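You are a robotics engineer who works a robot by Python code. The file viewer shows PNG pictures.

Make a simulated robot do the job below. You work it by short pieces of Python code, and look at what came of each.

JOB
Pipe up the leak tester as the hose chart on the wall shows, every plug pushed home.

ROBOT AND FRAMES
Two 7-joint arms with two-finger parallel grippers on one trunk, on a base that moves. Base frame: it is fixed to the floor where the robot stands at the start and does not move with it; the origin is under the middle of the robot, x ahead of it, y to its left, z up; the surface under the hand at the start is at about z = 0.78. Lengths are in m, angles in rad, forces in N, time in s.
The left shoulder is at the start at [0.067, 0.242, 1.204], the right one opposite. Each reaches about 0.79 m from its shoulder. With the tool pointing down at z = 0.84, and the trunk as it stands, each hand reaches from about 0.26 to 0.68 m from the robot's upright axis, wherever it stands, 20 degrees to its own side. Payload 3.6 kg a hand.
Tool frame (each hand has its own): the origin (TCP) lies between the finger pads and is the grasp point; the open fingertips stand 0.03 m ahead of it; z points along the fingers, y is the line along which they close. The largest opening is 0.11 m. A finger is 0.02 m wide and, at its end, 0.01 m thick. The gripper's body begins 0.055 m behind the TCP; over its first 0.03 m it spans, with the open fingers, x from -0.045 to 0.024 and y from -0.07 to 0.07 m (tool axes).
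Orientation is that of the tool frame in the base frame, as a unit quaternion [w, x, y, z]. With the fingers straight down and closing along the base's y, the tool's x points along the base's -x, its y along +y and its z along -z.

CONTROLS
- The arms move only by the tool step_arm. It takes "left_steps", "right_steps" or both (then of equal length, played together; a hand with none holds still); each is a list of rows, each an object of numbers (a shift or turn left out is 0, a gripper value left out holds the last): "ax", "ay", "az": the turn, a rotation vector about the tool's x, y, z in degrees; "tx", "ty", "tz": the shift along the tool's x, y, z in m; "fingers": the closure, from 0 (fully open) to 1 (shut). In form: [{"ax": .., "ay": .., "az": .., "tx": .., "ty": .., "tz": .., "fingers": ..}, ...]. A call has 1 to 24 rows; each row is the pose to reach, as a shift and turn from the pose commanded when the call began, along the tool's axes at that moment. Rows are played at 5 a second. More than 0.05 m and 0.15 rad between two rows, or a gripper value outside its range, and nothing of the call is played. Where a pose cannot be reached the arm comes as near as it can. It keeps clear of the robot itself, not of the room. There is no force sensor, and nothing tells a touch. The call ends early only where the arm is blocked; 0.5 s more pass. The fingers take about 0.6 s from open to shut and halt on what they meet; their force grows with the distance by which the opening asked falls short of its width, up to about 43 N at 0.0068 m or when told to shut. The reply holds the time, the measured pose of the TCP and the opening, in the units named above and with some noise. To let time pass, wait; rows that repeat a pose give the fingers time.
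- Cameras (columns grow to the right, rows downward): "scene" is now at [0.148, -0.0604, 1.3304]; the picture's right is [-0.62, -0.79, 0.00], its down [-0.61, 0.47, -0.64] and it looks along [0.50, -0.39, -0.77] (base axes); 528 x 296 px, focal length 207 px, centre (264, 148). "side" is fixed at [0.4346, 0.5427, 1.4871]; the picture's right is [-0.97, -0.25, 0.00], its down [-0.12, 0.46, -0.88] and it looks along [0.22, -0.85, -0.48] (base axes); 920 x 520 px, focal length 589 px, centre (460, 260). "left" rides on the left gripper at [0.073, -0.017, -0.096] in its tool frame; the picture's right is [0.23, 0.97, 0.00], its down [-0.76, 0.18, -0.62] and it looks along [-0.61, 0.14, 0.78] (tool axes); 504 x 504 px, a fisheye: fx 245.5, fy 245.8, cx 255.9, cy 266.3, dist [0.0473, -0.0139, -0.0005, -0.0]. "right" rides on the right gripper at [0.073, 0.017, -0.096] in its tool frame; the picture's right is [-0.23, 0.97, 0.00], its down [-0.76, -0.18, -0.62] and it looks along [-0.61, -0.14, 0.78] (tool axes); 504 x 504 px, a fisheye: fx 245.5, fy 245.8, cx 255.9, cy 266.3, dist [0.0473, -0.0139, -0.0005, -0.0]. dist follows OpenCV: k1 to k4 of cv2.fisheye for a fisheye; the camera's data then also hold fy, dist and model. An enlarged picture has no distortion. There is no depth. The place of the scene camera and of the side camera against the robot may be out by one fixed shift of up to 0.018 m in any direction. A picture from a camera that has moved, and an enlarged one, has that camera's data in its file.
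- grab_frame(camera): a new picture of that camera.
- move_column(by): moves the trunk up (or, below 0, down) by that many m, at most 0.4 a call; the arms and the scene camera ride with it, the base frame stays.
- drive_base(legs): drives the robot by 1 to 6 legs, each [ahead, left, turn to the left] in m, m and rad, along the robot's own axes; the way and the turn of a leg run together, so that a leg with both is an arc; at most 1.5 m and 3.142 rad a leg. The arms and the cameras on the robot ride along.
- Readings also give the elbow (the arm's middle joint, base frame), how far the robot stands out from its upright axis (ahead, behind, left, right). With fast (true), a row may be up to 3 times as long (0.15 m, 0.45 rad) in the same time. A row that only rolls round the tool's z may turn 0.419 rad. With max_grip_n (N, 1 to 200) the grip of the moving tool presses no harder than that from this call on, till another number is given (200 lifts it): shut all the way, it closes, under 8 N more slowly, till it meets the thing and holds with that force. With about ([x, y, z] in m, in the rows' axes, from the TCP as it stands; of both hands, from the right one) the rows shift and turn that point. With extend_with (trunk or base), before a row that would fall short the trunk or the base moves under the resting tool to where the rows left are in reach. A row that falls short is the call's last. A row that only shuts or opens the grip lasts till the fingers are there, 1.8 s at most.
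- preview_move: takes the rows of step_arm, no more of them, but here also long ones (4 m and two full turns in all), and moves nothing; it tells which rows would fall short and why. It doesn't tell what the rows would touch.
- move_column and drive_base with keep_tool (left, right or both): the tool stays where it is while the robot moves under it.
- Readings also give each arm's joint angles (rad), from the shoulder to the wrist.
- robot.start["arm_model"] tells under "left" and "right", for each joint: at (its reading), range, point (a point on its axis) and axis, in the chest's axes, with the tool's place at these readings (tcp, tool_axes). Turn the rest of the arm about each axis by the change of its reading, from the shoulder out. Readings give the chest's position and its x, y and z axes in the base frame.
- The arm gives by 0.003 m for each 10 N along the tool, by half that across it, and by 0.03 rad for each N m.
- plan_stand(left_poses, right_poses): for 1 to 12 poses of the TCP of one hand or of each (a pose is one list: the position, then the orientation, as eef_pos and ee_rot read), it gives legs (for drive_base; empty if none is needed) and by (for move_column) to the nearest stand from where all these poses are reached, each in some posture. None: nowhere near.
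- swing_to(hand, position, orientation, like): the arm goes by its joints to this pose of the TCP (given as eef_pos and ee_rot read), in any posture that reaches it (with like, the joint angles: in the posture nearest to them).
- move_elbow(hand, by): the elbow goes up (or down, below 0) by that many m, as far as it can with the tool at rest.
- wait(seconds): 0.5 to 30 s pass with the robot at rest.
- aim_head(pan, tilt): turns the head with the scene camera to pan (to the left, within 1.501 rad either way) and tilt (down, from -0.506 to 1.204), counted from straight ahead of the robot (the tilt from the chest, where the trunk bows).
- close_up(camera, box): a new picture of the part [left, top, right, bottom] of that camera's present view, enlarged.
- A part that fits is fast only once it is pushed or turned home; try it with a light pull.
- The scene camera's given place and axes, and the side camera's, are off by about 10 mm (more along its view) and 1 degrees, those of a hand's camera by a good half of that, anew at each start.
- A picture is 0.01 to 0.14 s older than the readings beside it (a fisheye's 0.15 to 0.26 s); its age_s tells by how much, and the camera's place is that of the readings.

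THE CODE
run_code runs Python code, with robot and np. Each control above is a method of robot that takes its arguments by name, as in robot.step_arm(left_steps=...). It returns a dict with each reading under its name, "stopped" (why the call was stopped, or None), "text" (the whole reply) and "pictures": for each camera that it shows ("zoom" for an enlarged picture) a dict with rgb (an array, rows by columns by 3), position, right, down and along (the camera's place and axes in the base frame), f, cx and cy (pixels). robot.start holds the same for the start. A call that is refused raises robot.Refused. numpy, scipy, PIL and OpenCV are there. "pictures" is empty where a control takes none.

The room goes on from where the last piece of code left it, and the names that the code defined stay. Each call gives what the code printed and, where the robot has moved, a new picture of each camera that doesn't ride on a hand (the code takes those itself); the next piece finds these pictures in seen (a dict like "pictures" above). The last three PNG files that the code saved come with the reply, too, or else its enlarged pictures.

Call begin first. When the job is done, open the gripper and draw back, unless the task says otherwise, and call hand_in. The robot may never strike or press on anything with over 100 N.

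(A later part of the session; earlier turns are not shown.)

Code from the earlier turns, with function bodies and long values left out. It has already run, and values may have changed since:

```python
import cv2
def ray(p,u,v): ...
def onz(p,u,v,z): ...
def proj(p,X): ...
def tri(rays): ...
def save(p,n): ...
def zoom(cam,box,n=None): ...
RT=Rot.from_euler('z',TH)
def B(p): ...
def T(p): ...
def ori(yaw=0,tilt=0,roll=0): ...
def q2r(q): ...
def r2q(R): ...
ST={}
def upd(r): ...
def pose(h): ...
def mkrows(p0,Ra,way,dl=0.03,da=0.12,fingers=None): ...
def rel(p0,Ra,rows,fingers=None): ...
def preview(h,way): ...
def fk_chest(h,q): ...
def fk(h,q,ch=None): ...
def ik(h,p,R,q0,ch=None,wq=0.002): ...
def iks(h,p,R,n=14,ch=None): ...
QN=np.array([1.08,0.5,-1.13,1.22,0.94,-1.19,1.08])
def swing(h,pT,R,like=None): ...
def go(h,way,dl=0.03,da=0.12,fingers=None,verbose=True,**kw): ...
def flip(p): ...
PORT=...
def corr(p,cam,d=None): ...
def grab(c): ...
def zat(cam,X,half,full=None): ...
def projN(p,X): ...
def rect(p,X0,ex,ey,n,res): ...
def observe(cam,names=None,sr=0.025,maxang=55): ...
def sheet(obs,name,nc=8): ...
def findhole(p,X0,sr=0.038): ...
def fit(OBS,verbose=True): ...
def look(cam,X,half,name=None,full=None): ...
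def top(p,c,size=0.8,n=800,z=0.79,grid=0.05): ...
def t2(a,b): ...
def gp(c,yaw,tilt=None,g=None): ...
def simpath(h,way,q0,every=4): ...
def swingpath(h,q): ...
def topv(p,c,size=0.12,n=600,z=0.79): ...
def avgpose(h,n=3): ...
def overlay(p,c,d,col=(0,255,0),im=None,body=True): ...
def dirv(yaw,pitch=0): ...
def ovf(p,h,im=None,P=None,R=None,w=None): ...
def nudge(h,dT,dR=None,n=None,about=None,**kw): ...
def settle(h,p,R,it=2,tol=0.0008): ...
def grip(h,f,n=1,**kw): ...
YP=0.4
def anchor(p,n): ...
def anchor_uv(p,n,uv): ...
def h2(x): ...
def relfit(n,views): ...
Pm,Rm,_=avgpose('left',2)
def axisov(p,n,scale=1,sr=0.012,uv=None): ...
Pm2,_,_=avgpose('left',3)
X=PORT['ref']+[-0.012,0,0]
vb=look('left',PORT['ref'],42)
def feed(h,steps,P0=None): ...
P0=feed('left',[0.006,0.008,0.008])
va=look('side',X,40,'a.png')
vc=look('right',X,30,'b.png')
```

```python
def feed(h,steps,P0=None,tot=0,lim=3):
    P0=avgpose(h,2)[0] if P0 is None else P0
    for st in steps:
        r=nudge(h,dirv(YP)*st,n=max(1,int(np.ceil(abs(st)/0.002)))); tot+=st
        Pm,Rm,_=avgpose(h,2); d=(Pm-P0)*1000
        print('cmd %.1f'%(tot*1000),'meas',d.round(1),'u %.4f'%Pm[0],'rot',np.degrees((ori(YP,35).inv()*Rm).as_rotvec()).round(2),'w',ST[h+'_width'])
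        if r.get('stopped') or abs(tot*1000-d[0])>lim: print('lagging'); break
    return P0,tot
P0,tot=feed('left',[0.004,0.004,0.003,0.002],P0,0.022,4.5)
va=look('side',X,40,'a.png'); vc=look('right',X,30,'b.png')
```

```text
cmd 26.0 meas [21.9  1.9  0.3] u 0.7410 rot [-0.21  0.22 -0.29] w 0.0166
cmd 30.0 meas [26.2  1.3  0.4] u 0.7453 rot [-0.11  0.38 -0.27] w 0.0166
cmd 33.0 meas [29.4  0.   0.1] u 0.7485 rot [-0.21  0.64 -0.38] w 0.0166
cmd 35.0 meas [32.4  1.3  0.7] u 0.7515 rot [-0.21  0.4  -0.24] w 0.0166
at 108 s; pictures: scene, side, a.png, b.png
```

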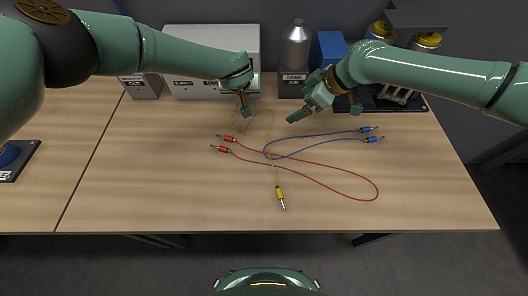

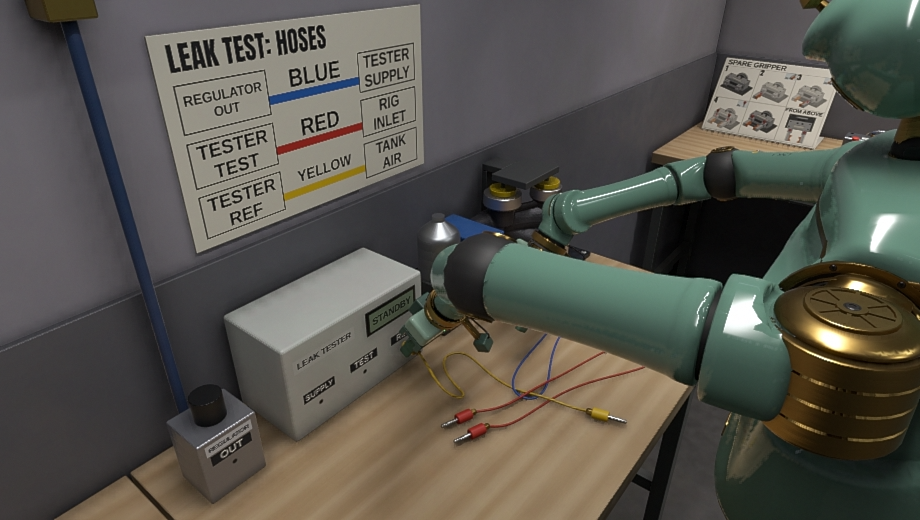

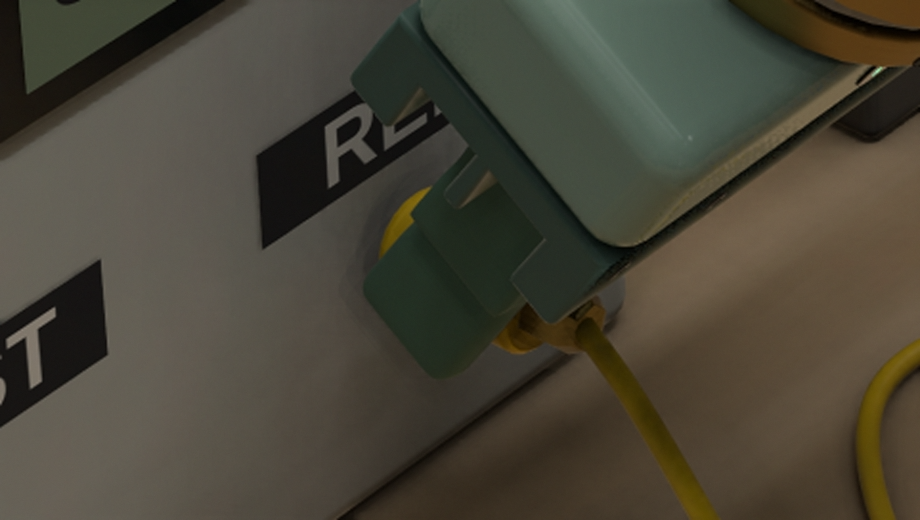

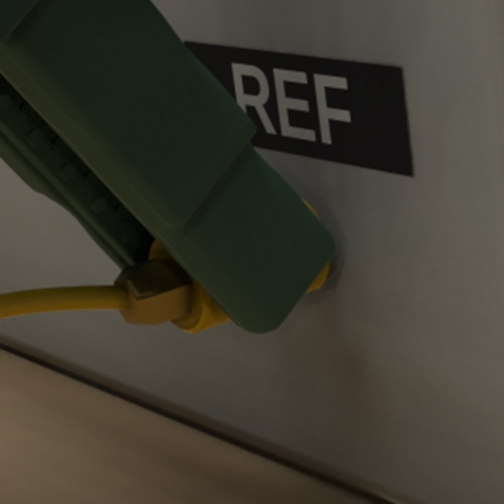

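```python
P0,tot=feed('left',[0.0015,0.0015,0.0015],P0,tot,6)
va2=look('side',X,40,'a.png'); vc=look('right',X,30,'b.png')
save(np.vstack([va['rgb'][150:400,300:700],va2['rgb'][150:400,300:700]]),'c.png')
```

```text
cmd 36.5 meas [32.2  1.2  1.6] u 0.7513 rot [-0.21  0.4  -0.24] w 0.0166
cmd 38.0 meas [32.5  1.2  1.7] u 0.7516 rot [-0.21  0.4  -0.24] w 0.0166
cmd 39.5 meas [32.5  1.2  1.8] u 0.7516 rot [-0.16  0.65 -0.22] w 0.0166
lagging
at 112 s; pictures: scene, side, a.png, b.png, c.png
```

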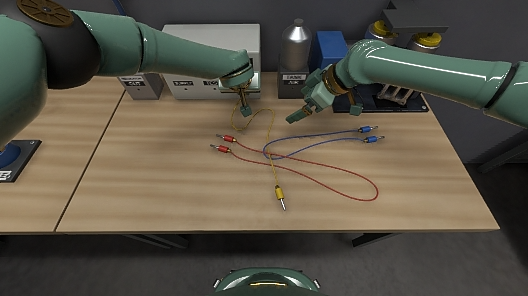

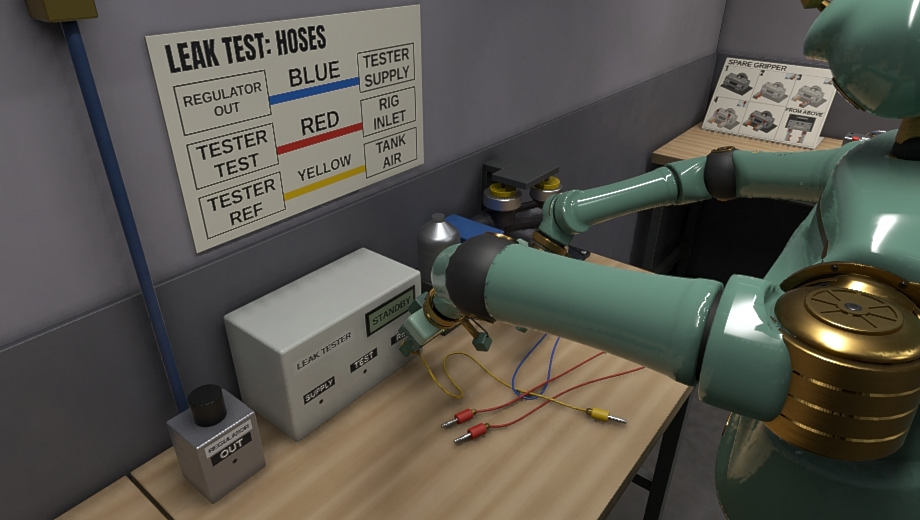

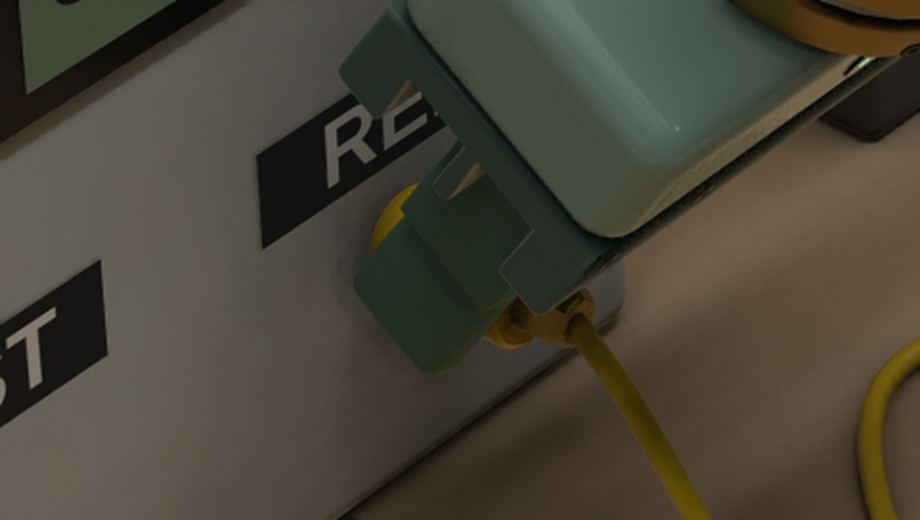

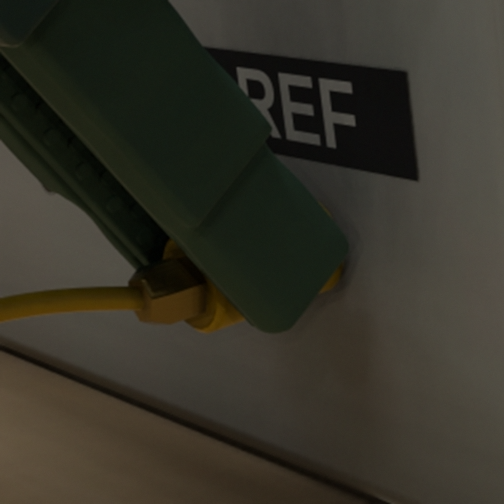

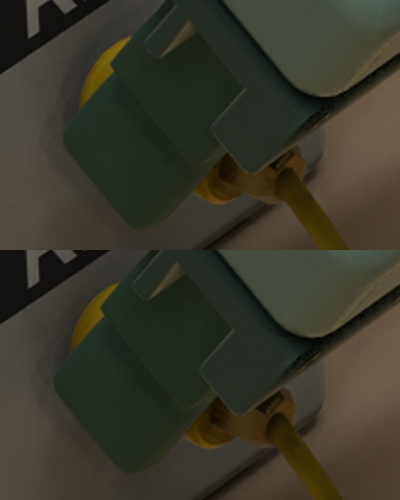

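```python
def homeov(p,n,uv=None,scale=3,half=70):
    q=p if uv is None else anchor_uv(p,n,uv)
    c=projN(q,B(PORT[n])); x0,y0=int(c[0]-half),int(c[1]-half)
    M=np.array([[scale,0,(0.5-x0)*scale-0.5],[0,scale,(0.5-y0)*scale-0.5]],float)
    im=cv2.warpAffine(p['rgb'],M,(2*half*scale,2*half*scale),flags=cv2.INTER_CUBIC)
    im=(255*(im/255.)**0.7).astype(np.uint8)
    th=np.linspace(0,2*np.pi,48,endpoint=False)
    X=PORT[n]+0.009*np.stack([0*th,np.cos(th),np.sin(th)],1); u=projN(q,RT.apply(X))@M[:,:2].T+M[:,2]
    for x in u: cv2.circle(im,(int(round(x[0])),int(round(x[1]))),1,(0,255,0),-1)
    return im
P0,tot=feed('left',[0.0015],P0,tot,9)
va3=look('side',PORT['ref']+[-0.012,0,0],40)
save(np.hstack([homeov(v,'ref',(404.2,232.6)) for v in(va,va2,va3)]),'a.png')
```

```text
cmd 41.0 meas [32.6  1.1  1.9] u 0.7517 rot [-0.31  0.66 -0.35] w 0.0166
at 114 s; pictures: scene, side, a.png
```

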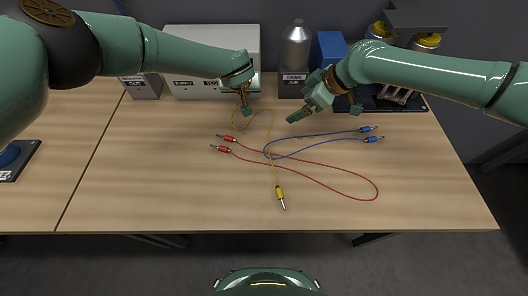

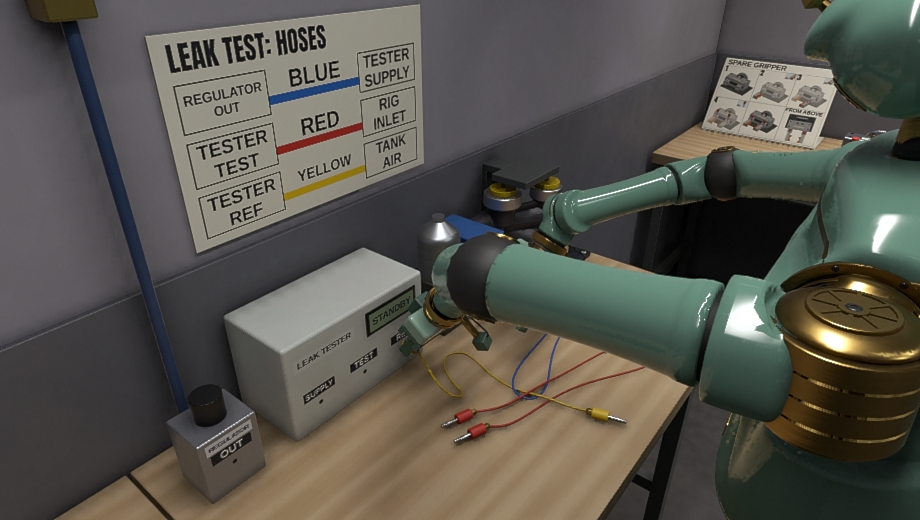

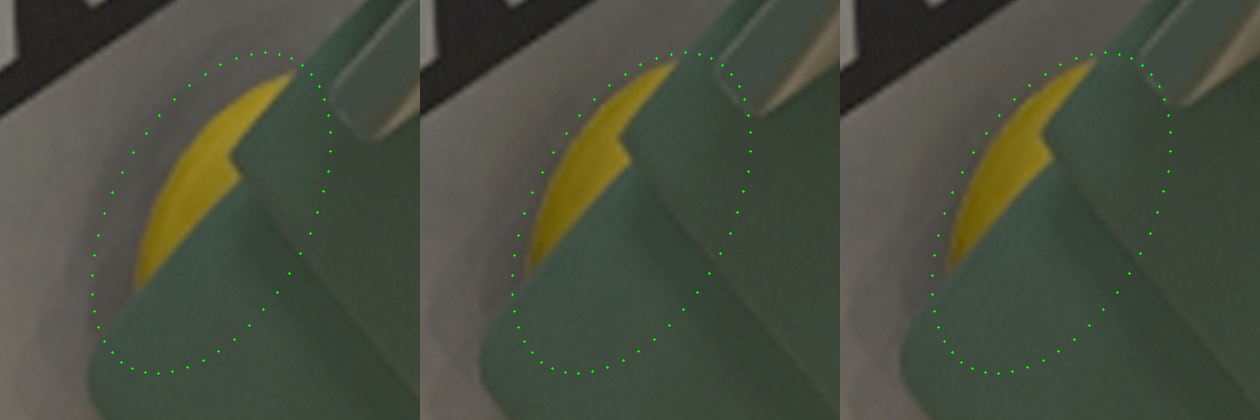

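```python
P0,tot=feed('left',[-0.008,-0.0025],P0,tot,12)
v1=look('side',PORT['ref']+[-0.012,0,0],40)
P0,tot=feed('left',[0.008,-0.006],P0,tot,12)
v2=look('side',PORT['ref']+[-0.012,0,0],40)
grip('left',0.66)
p0,R_=pose('left'); go('left',[(T(p0)+[-0.012,0,0.03],R_),(T(p0)+[-0.04,0,0.08],R_)],dl=0.012)
v3=look('side',PORT['ref']+[-0.012,0,0],40,'b.png'); vc=look('right',X,30,'c.png')
save(np.hstack([homeov(v,'ref',(404.2,232.6)) for v in(v1,v2,v3)]),'a.png')
```

```text
cmd 33.0 meas [32.2  1.4  1.2] u 0.7513 rot [-0.04  0.   -0.2 ] w 0.0166
cmd 30.5 meas [33.3  1.2  0.8] u 0.7524 rot [ 0.05 -0.36 -0.03] w 0.0166
cmd 38.5 meas [33.5  1.3  1.3] u 0.7526 rot [ 0.06  0.47 -0.2 ] w 0.0166
cmd 32.5 meas [33.2  1.4  0.9] u 0.7523 rot [ 0.06 -0.12 -0.18] w 0.0166
width 0.0374
left at [0.7107 0.0734 0.9319] err mm [-0.6 -0.3  1.2] ang 0.0 w 0.0374 q [1.888, 0.204, -2.234, 1.485, -2.314, 1.0, -1.787]
at 124 s; pictures: scene, side, b.png, c.png, a.png
```

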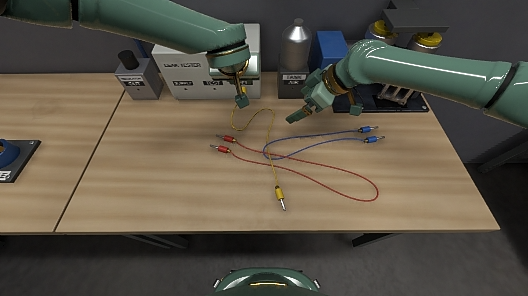

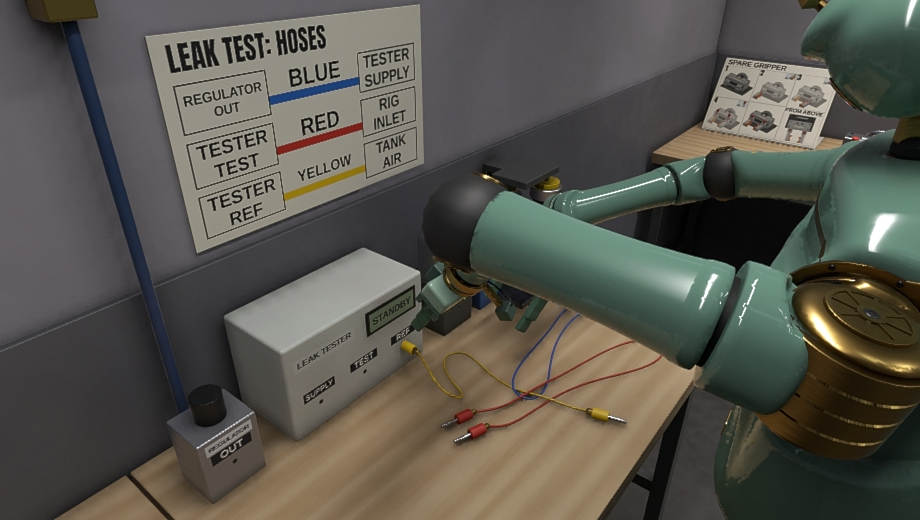

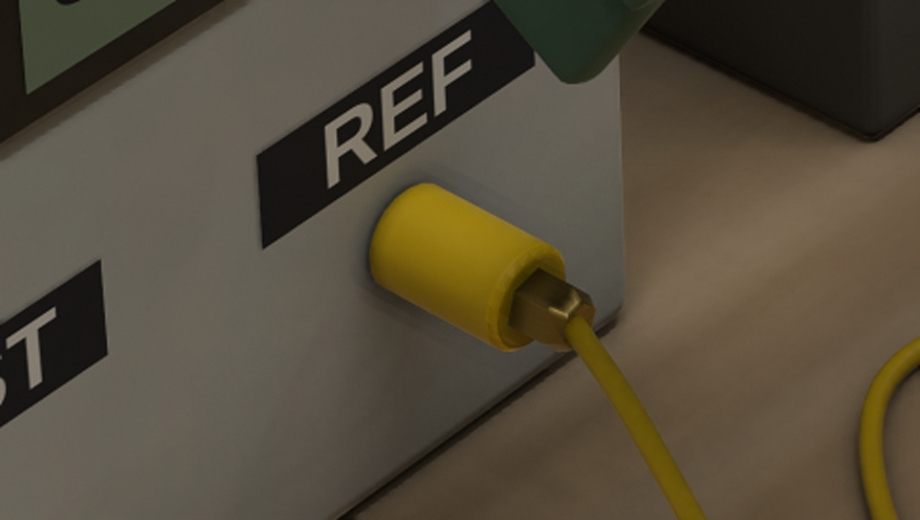

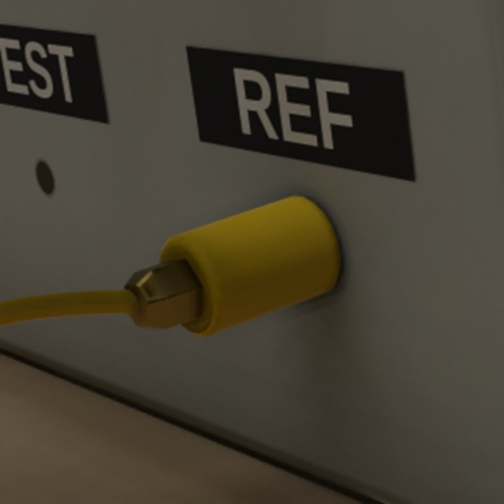

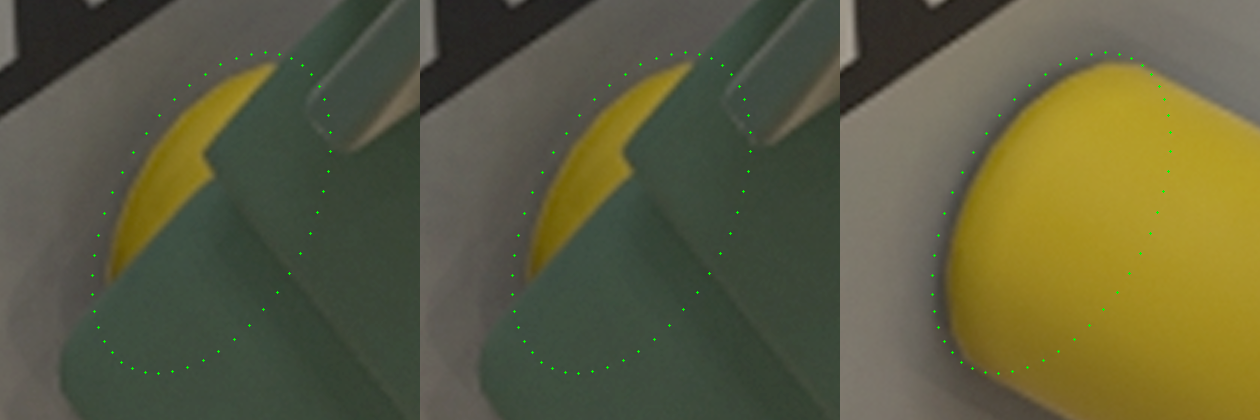

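```python
go('right',[([0.62,-0.2,0.96],ori(50,35)),([0.55,-0.40,1.03],ori(10,35))])
go('left',[([0.64,0.12,1.02],ori(0,35)),([0.60,0.25,1.06],ori(0,35))])
q,e,m=ik('left',B([0.60,0.25,1.06]),ori(-30,35),QN); print(q,m); swingpath('left',q)
sv=look('scene',[0.58,-0.1,0.79],170)
save(top(sv,[0.6,-0.05],0.9,1100)[250:900],'a.png')
```

```text
right at [ 0.5484 -0.4025  1.0262] err mm [-1.6 -2.5 -3.8] ang 0.005 w 0.1101 q [1.491, 1.599, -1.452, 2.18, 1.534, -1.098, 0.803]
left at [0.6013 0.2505 1.0612] err mm [1.3 0.5 1.2] ang 0.0061 w 0.0374 q [2.278, 0.956, -2.222, 2.185, -2.358, 1.23, -2.122]
[ 1.3298  1.1396 -1.1026  2.111   1.6658 -1.4189  0.8361] 0.40229512552055224
   tcp [0.6013 0.2512 1.0616] elb [0.3407 0.4831 1.3006] wr [0.4926 0.2512 1.2175]
   tcp [0.5621 0.1667 1.0576] elb [0.3457 0.4863 1.2805] wr [0.4951 0.2468 1.2163]
   tcp [0.5423 0.1002 1.1025] elb [0.348  0.4898 1.2606] wr [0.4974 0.246  1.2158]
   tcp [0.557  0.0736 1.1685] elb [0.3476 0.4935 1.2413] wr [0.4996 0.2485 1.2157]
   tcp [0.6006 0.092  1.2166] elb [0.3448 0.4974 1.2229] wr [0.5018 0.2543 1.2159]
   tcp [0.6487 0.1404 1.2197] elb [0.3397 0.5014 1.2056] wr [0.5036 0.2631 1.216 ]
   tcp [0.6727 0.194  1.1773] elb [0.3325 0.5056 1.1898] wr [0.5051 0.2747 1.216 ]
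   tcp [0.6555 0.2323 1.1133] elb [0.3235 0.5099 1.1756] wr [0.5058 0.2886 1.2158]
   tcp [0.6  0.25 1.06] elb [0.3129 0.5142 1.1633] wr [0.5056 0.3045 1.2156]
at 130 s; pictures: scene, side, a.png
```

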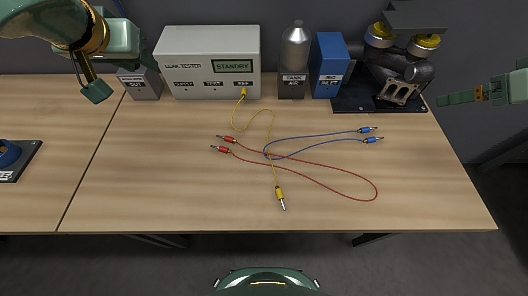

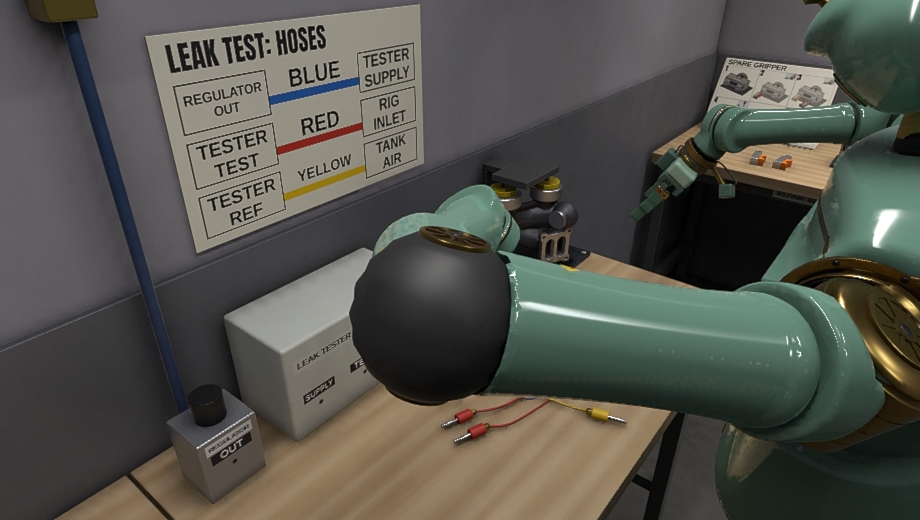

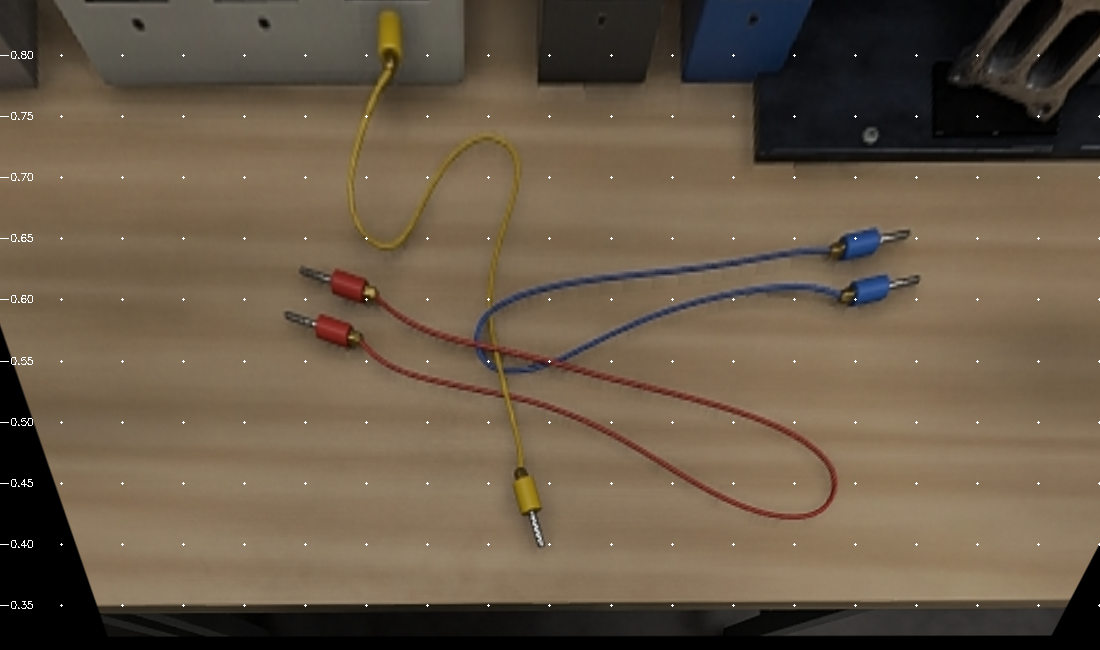

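```python
swing('left',[0.60,0.25,1.06],ori(-30,35),like=q)
r=upd(robot.drive_base(legs=[[0.0,-0.25,0.0]])); print(ST['robot x, y, heading'],T(ST['robot x, y, heading'][:2]+[0]),r['stopped'])
simpath('left',[(T(pose('left')[0]),pose('left')[1]),gp([0.62,-0.2,0.96],-78),gp([0.643,-0.305,0.87],-78),gp([0.643,-0.305,0.79],-78)],ST['left_joint angles'])
```

```text
left [0.5995 0.2501 1.0591] [1.356, 1.15, -1.117, 2.119, 1.677, -1.419, 0.845]
[-0.0172, -0.272, -0.427] [ 0.0972 -0.2546  0.    ] None
0 [ 0.6015 -0.024   1.0495] [ 1.32  1.09 -1.1   2.09  1.68 -1.4   0.75] 0.0 0.42 [0.3257 0.2544 1.1522]
4 [ 0.6102 -0.1156  1.0108] [ 1.24  0.82 -1.09  1.92  1.74 -1.39  0.34] 0.0 0.59 [0.378  0.2008 1.1111]
8 [ 0.6213 -0.2053  0.9638] [ 1.16  0.51 -1.08  1.65  1.77 -1.45  0.01] 0.0 0.86 [0.4164 0.1206 1.0689]
12 [ 0.6397 -0.2893  0.8918] [ 1.12  0.24 -1.16  1.33  1.58 -1.29 -0.11] 0.0 0.64 [0.4293 0.0377 1.0416]
15 [ 0.6397 -0.2893  0.8118] [ 1.01  0.17 -1.17  1.13  1.51 -1.13 -0.33] 0.0 0.57 [0.4117 0.0166 1.0116]
at 137 s; pictures: scene, side
```

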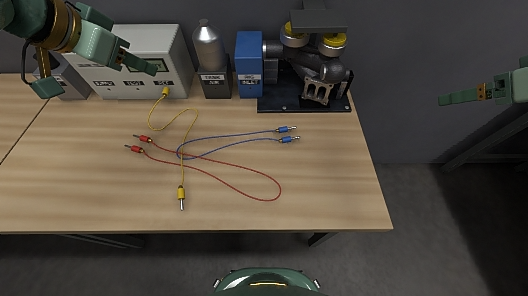

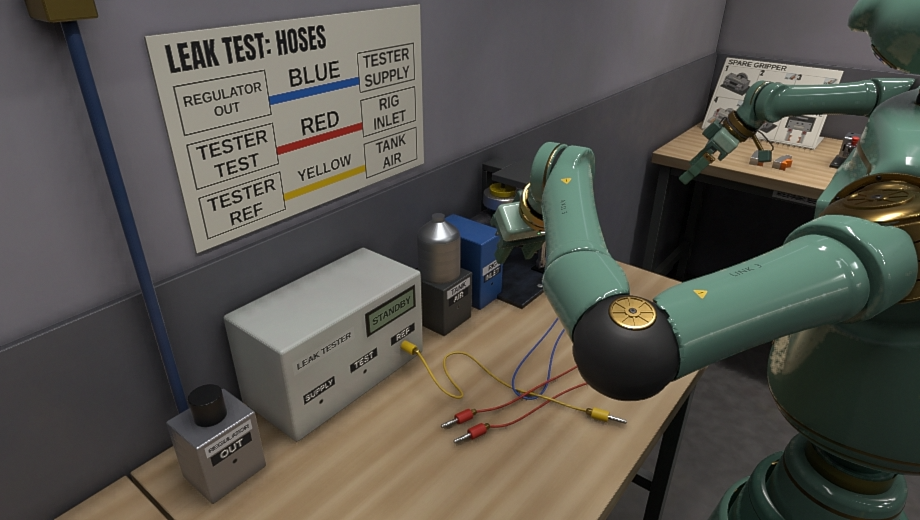

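```python
print(avgpose('left',2)[0],ST['left_joint angles'])
go('left',[gp([0.62,-0.2,0.96],-78),gp([0.643,-0.305,0.86],-78)],fingers=0.69)
upd(robot.wait(seconds=0.5))
def views(h,c,size=0.12):
    z=look(h,c,90); zs=look('scene',c,44); zd=look('side',c,60)
    save(np.hstack([topv(v,c,size,480,z=0.789) for v in(z,zs,zd)]),'a.png'); return z,zs,zd
z,zs,zd=views('left',[0.63,-0.31,0.789])
```

```text
[ 0.5991 -0.0009  1.0597] [1.356, 1.15, -1.117, 2.119, 1.677, -1.417, 0.843]
left at [ 0.6401 -0.2897  0.882 ] err mm [ 0.4 -0.3  0.2] ang 0.0043 w 0.0342 q [1.148, 0.25, -1.241, 1.311, 1.604, -1.21, -0.136]
at 141 s; pictures: scene, side, a.png
```

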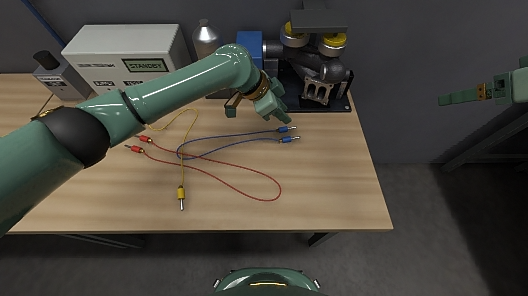

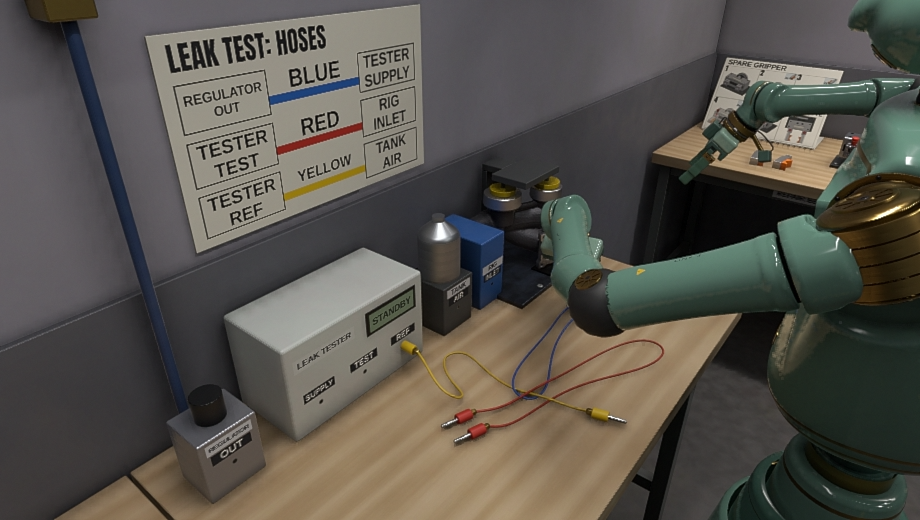

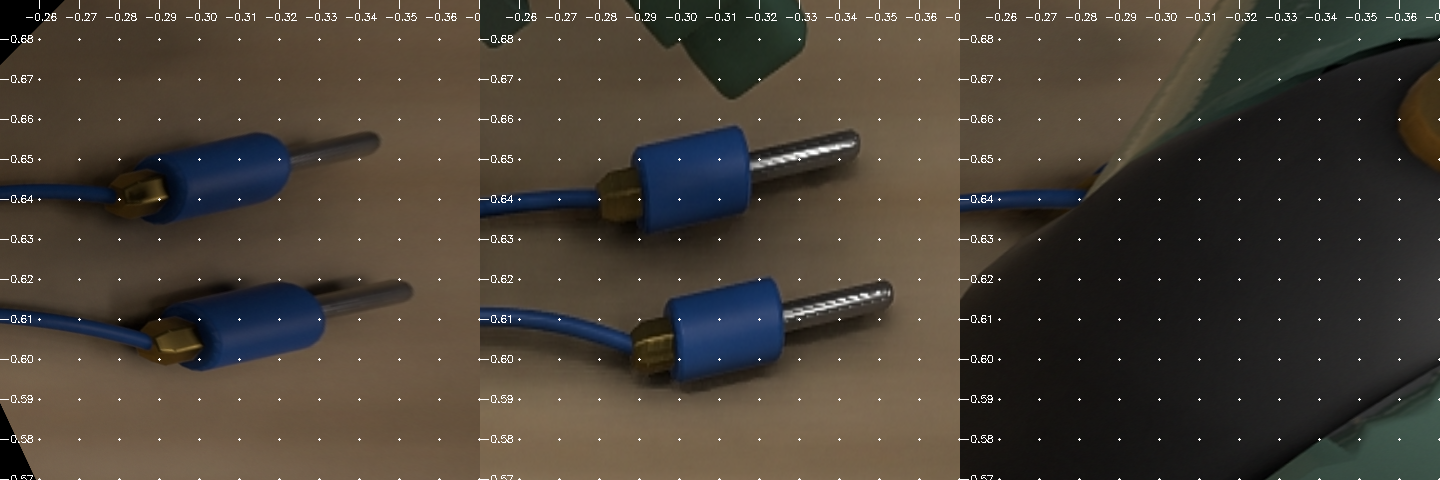

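```python
def descend(h,c,yaw):
    p,R=gp([c[0],c[1],0.812],yaw); go(h,[(p,R)],dl=0.015); settle(h,p,R,2,0.001)
    p,R=gp([c[0],c[1],0.7897],yaw); nudge(h,[0,0,-0.0205],n=4); settle(h,p,R,1,0.001)
    b=look(h,[c[0],c[1],0.795],60); cs=look('scene',[c[0],c[1],0.795],44)
    save(np.hstack([b['rgb'],cv2.resize(cs['rgb'],(899,504))]),'a.png')
descend('left',[0.645,-0.303],-77.8)
```

```text
left at [ 0.6413 -0.2893  0.8323] err mm [-0.3 -2.  -1.5] ang 0.0061 w 0.0342 q [1.073, 0.209, -1.237, 1.189, 1.56, -1.122, -0.271]
settled left [ 0.6409 -0.2865  0.8337] err mm [-0.7  0.8 -0.1] ang 0.0096
settled left [ 0.6423 -0.29    0.8115] err mm [ 0.7 -2.7  0. ] ang 0.0052
at 151 s; pictures: scene, side, a.png
```

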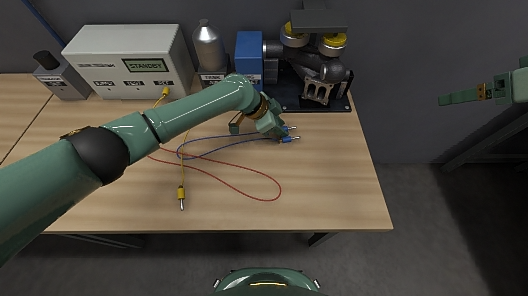

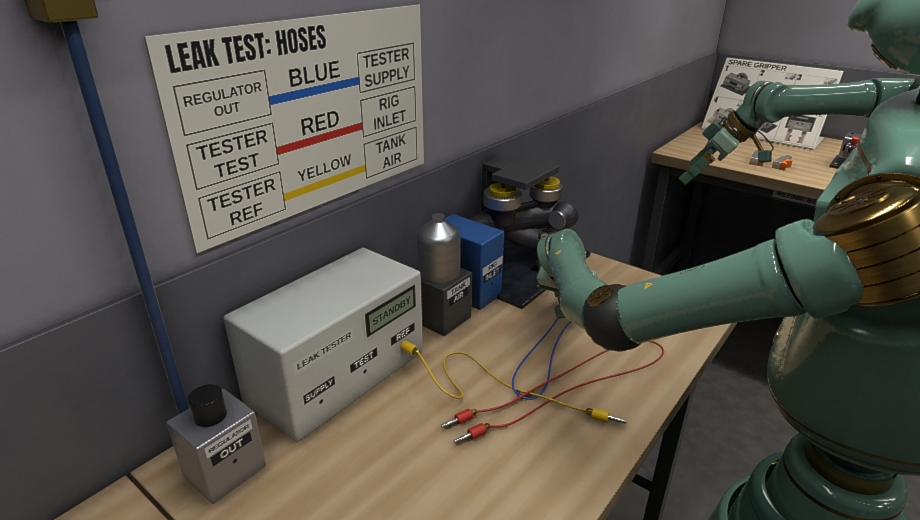

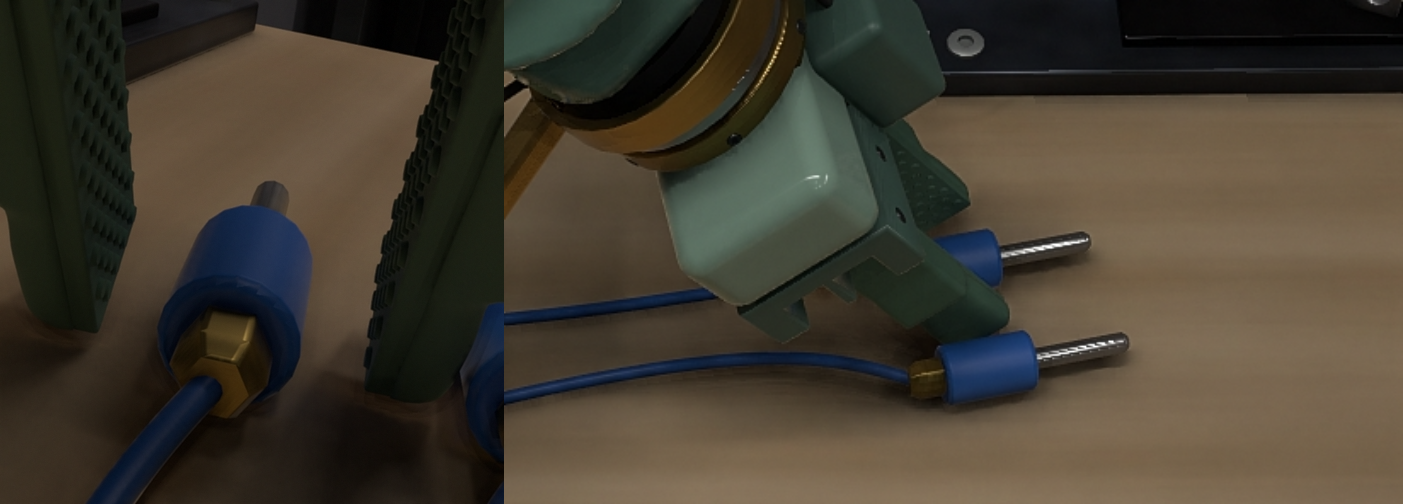

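```python
nudge('left',-dirv(-77.8)*0.002,n=2); print(avgpose('left',2)[0],gp([0.645,-0.303,0.7897],-77.8)[0])
grip('left',1.0); upd(robot.wait(seconds=0.5))
c=[0.645,-0.303]
b=look('left',[c[0],c[1],0.795],60); cs=look('scene',[c[0],c[1],0.795],44)
save(np.hstack([b['rgb'],cv2.resize(cs['rgb'],(899,504))]),'a.png')
go('left',[gp([0.645,-0.30,0.84],-78)],dl=0.015)
go('left',[gp([0.65,-0.25,0.91],-50),gp([0.665,-0.12,0.94],-10),gp([0.665,0.0,0.93],10)],dl=0.02,da=0.1)
def plan(name='b.png',w=0.0,half=190):
    sv=look('scene',[0.58,w,0.79],half); save(top(sv,[0.6,w],1.0,1200)[300:930],name); return sv
plan(w=-0.1)
```

```text
[ 0.6424 -0.2864  0.8115] [ 0.6416 -0.2874  0.8115]
width 0.0161
left at [ 0.6424 -0.2844  0.8618] err mm [ 0.7 -0.1  0. ] ang 0.0026 w 0.0167 q [1.112, 0.244, -1.225, 1.267, 1.587, -1.187, -0.194]
left at [ 0.6482 -0.0019  0.9511] err mm [-1.1  0.8 -0.7] ang 0.0086 w 0.0167 q [1.133, 0.855, -1.164, 1.948, 1.166, -1.702, 1.709]
at 159 s; pictures: scene, side, a.png, b.png
```

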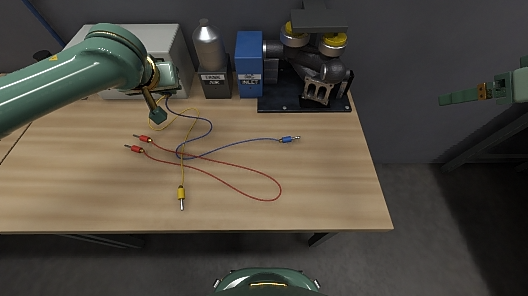

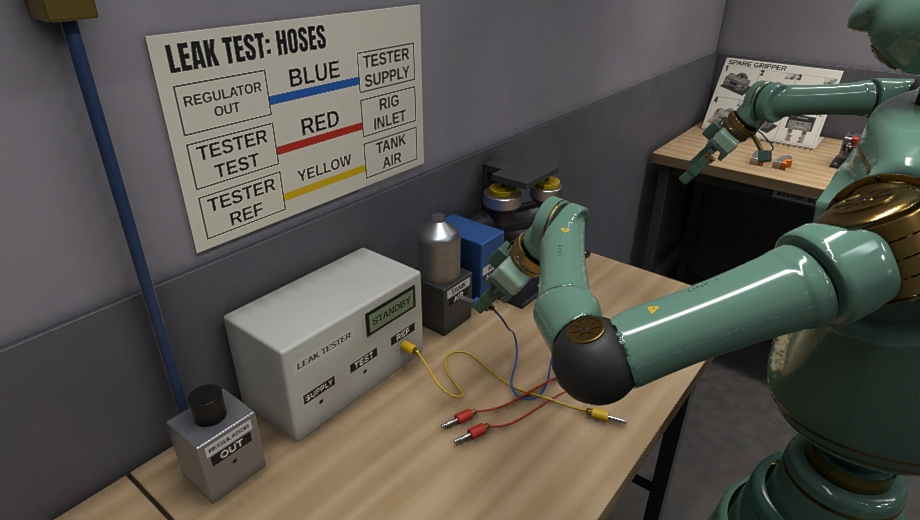

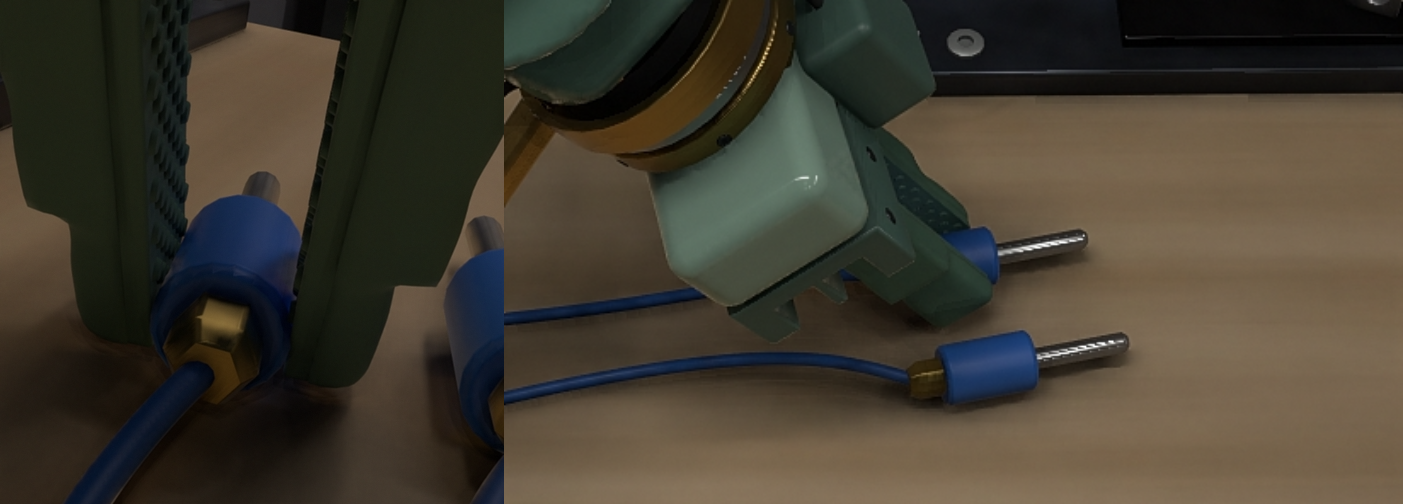

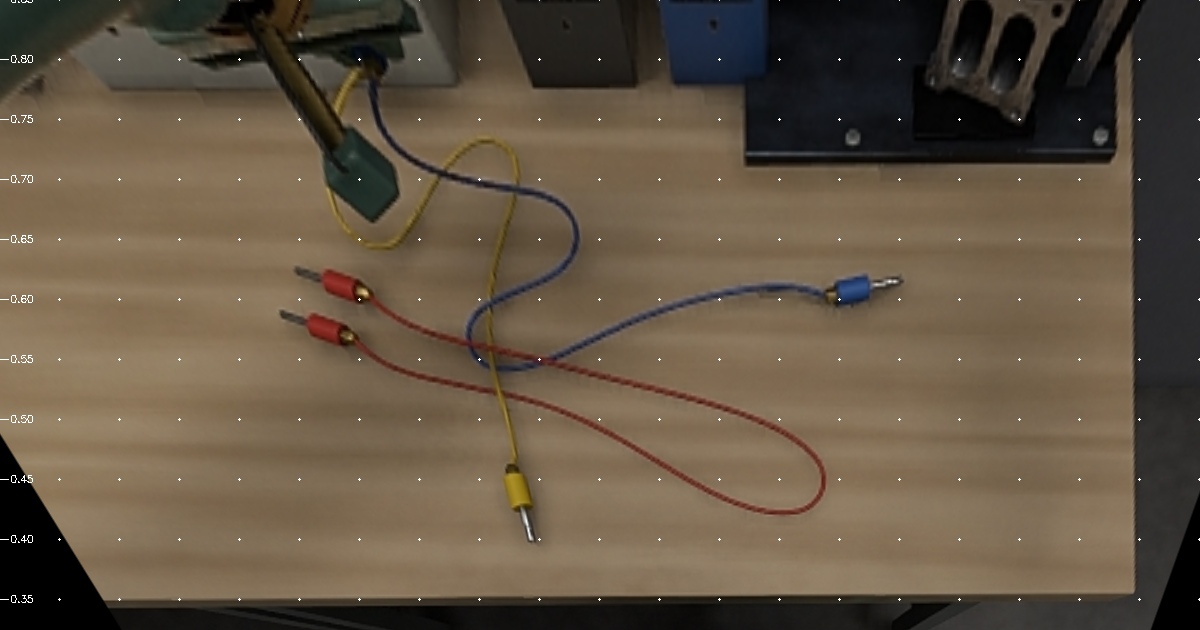

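```python
go('left',[gp([0.675,0.02,0.90],15)],dl=0.02)
r=upd(robot.drive_base(legs=[[0.0,0.25,0.0]])); upd(robot.wait(seconds=0.5)); print(ST['robot x, y, heading'],T(ST['robot x, y, heading'][:2]+[0]),r['stopped'],T(pose('left')[0]))
plan('a.png',w=0.05)
r=upd(robot.drive_base(legs=[[0.0,0.10,0.0]])); upd(robot.wait(seconds=0.5)); print(ST['robot x, y, heading'],T(ST['robot x, y, heading'][:2]+[0]),r['stopped'],T(pose('left')[0]))
plan('b.png',w=0.05)
```

```text
left at [0.6599 0.0137 0.9223] err mm [ 0.4 -2.1  0.5] ang 0.0026 w 0.0167 q [1.093, 0.831, -1.171, 1.848, 1.098, -1.662, 1.737]
[0.085, -0.0436, -0.436] [ 0.0954 -0.0044  0.    ] None [0.6615 0.261  0.9231]
[0.1298, 0.0462, -0.427] [0.0989 0.0959 0.    ] None [0.6613 0.3605 0.9222]
at 165 s; pictures: scene, side, a.png, b.png
```

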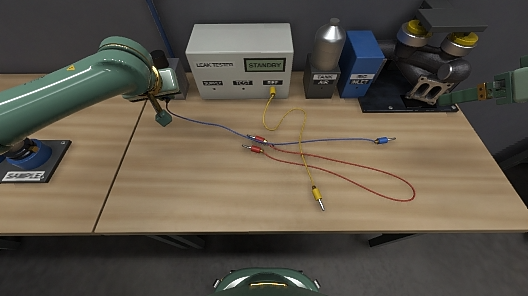

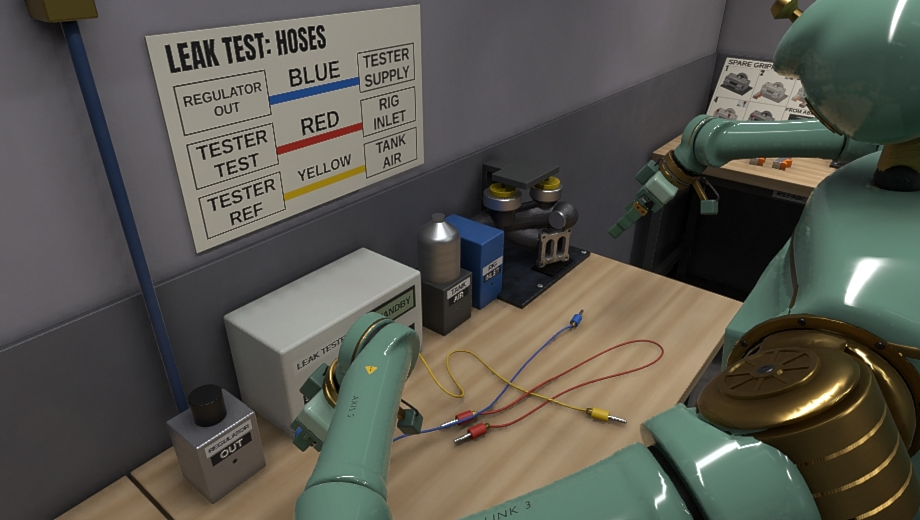

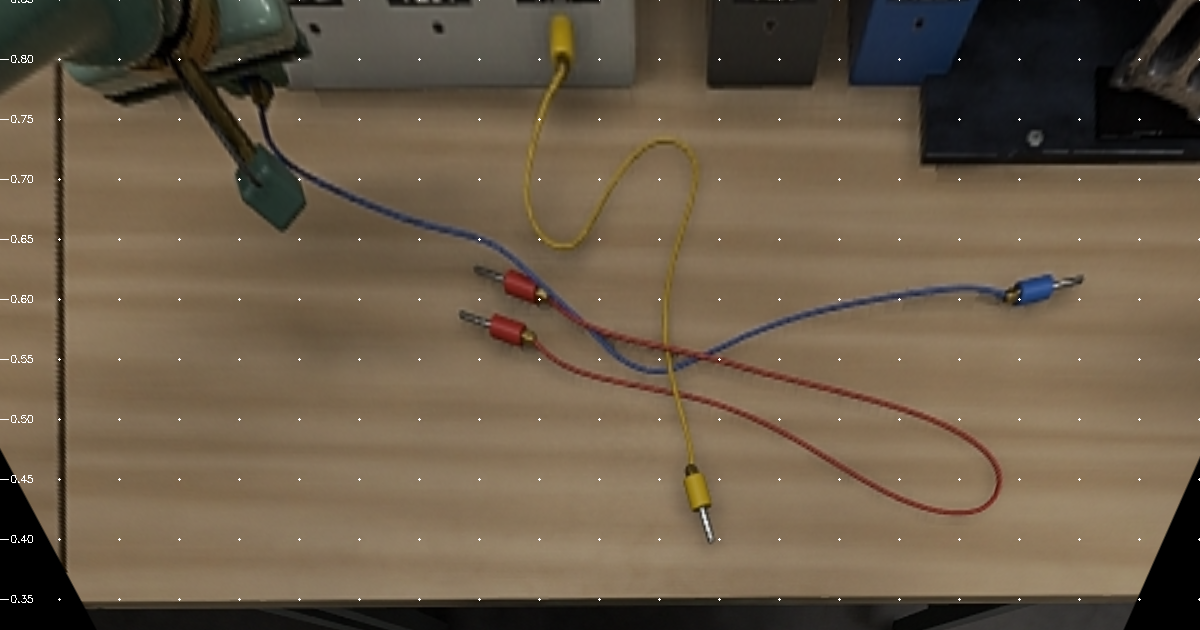

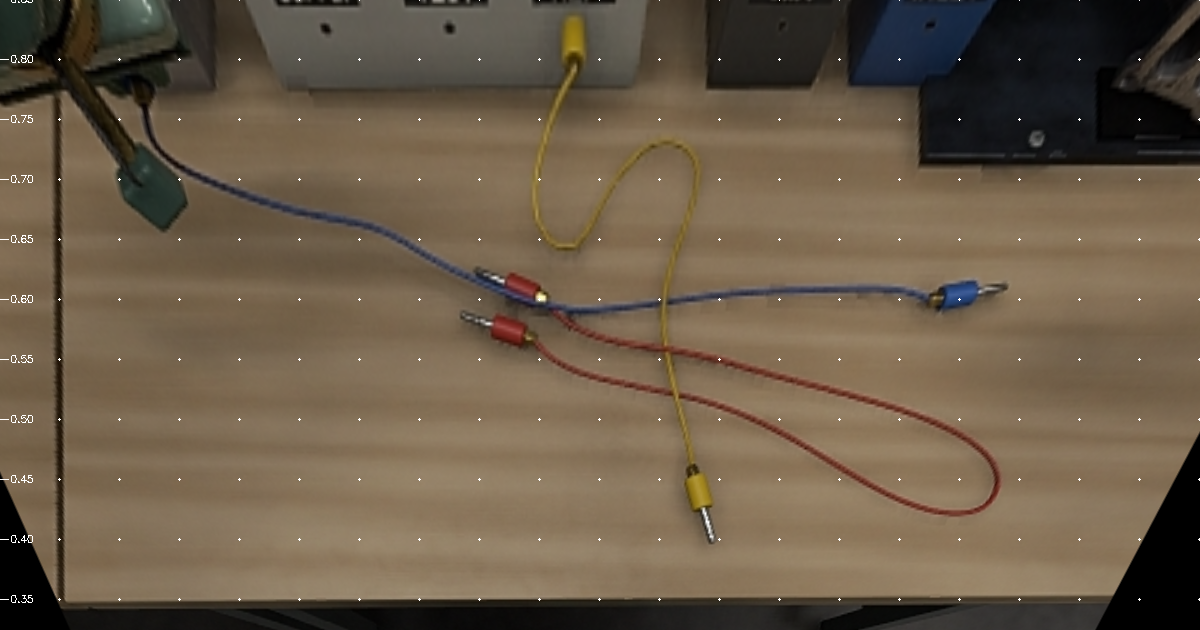

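```python
go('left',[gp([0.69,0.36,0.99],25),gp([0.76,0.37,1.05],30)],dl=0.015)
plan('a.png',w=0.05)
go('left',[gp([0.74,0.44,0.99],35),gp([0.70,0.495,0.90],40)],dl=0.015)
plan('b.png',w=0.05)
```

```text
left at [0.7457 0.3621 1.0733] err mm [-0.5  0.1  1.5] ang 0.0031 w 0.0167 q [1.45, 0.578, -1.077, 1.459, 1.422, -2.079, 1.883]
left at [0.6879 0.4841 0.9206] err mm [ 0.2 -0.6 -1.2] ang 0.0031 w 0.0167 q [1.114, 0.887, -1.119, 1.588, 1.129, -1.7, 1.892]
at 172 s; pictures: scene, side, a.png, b.png
```

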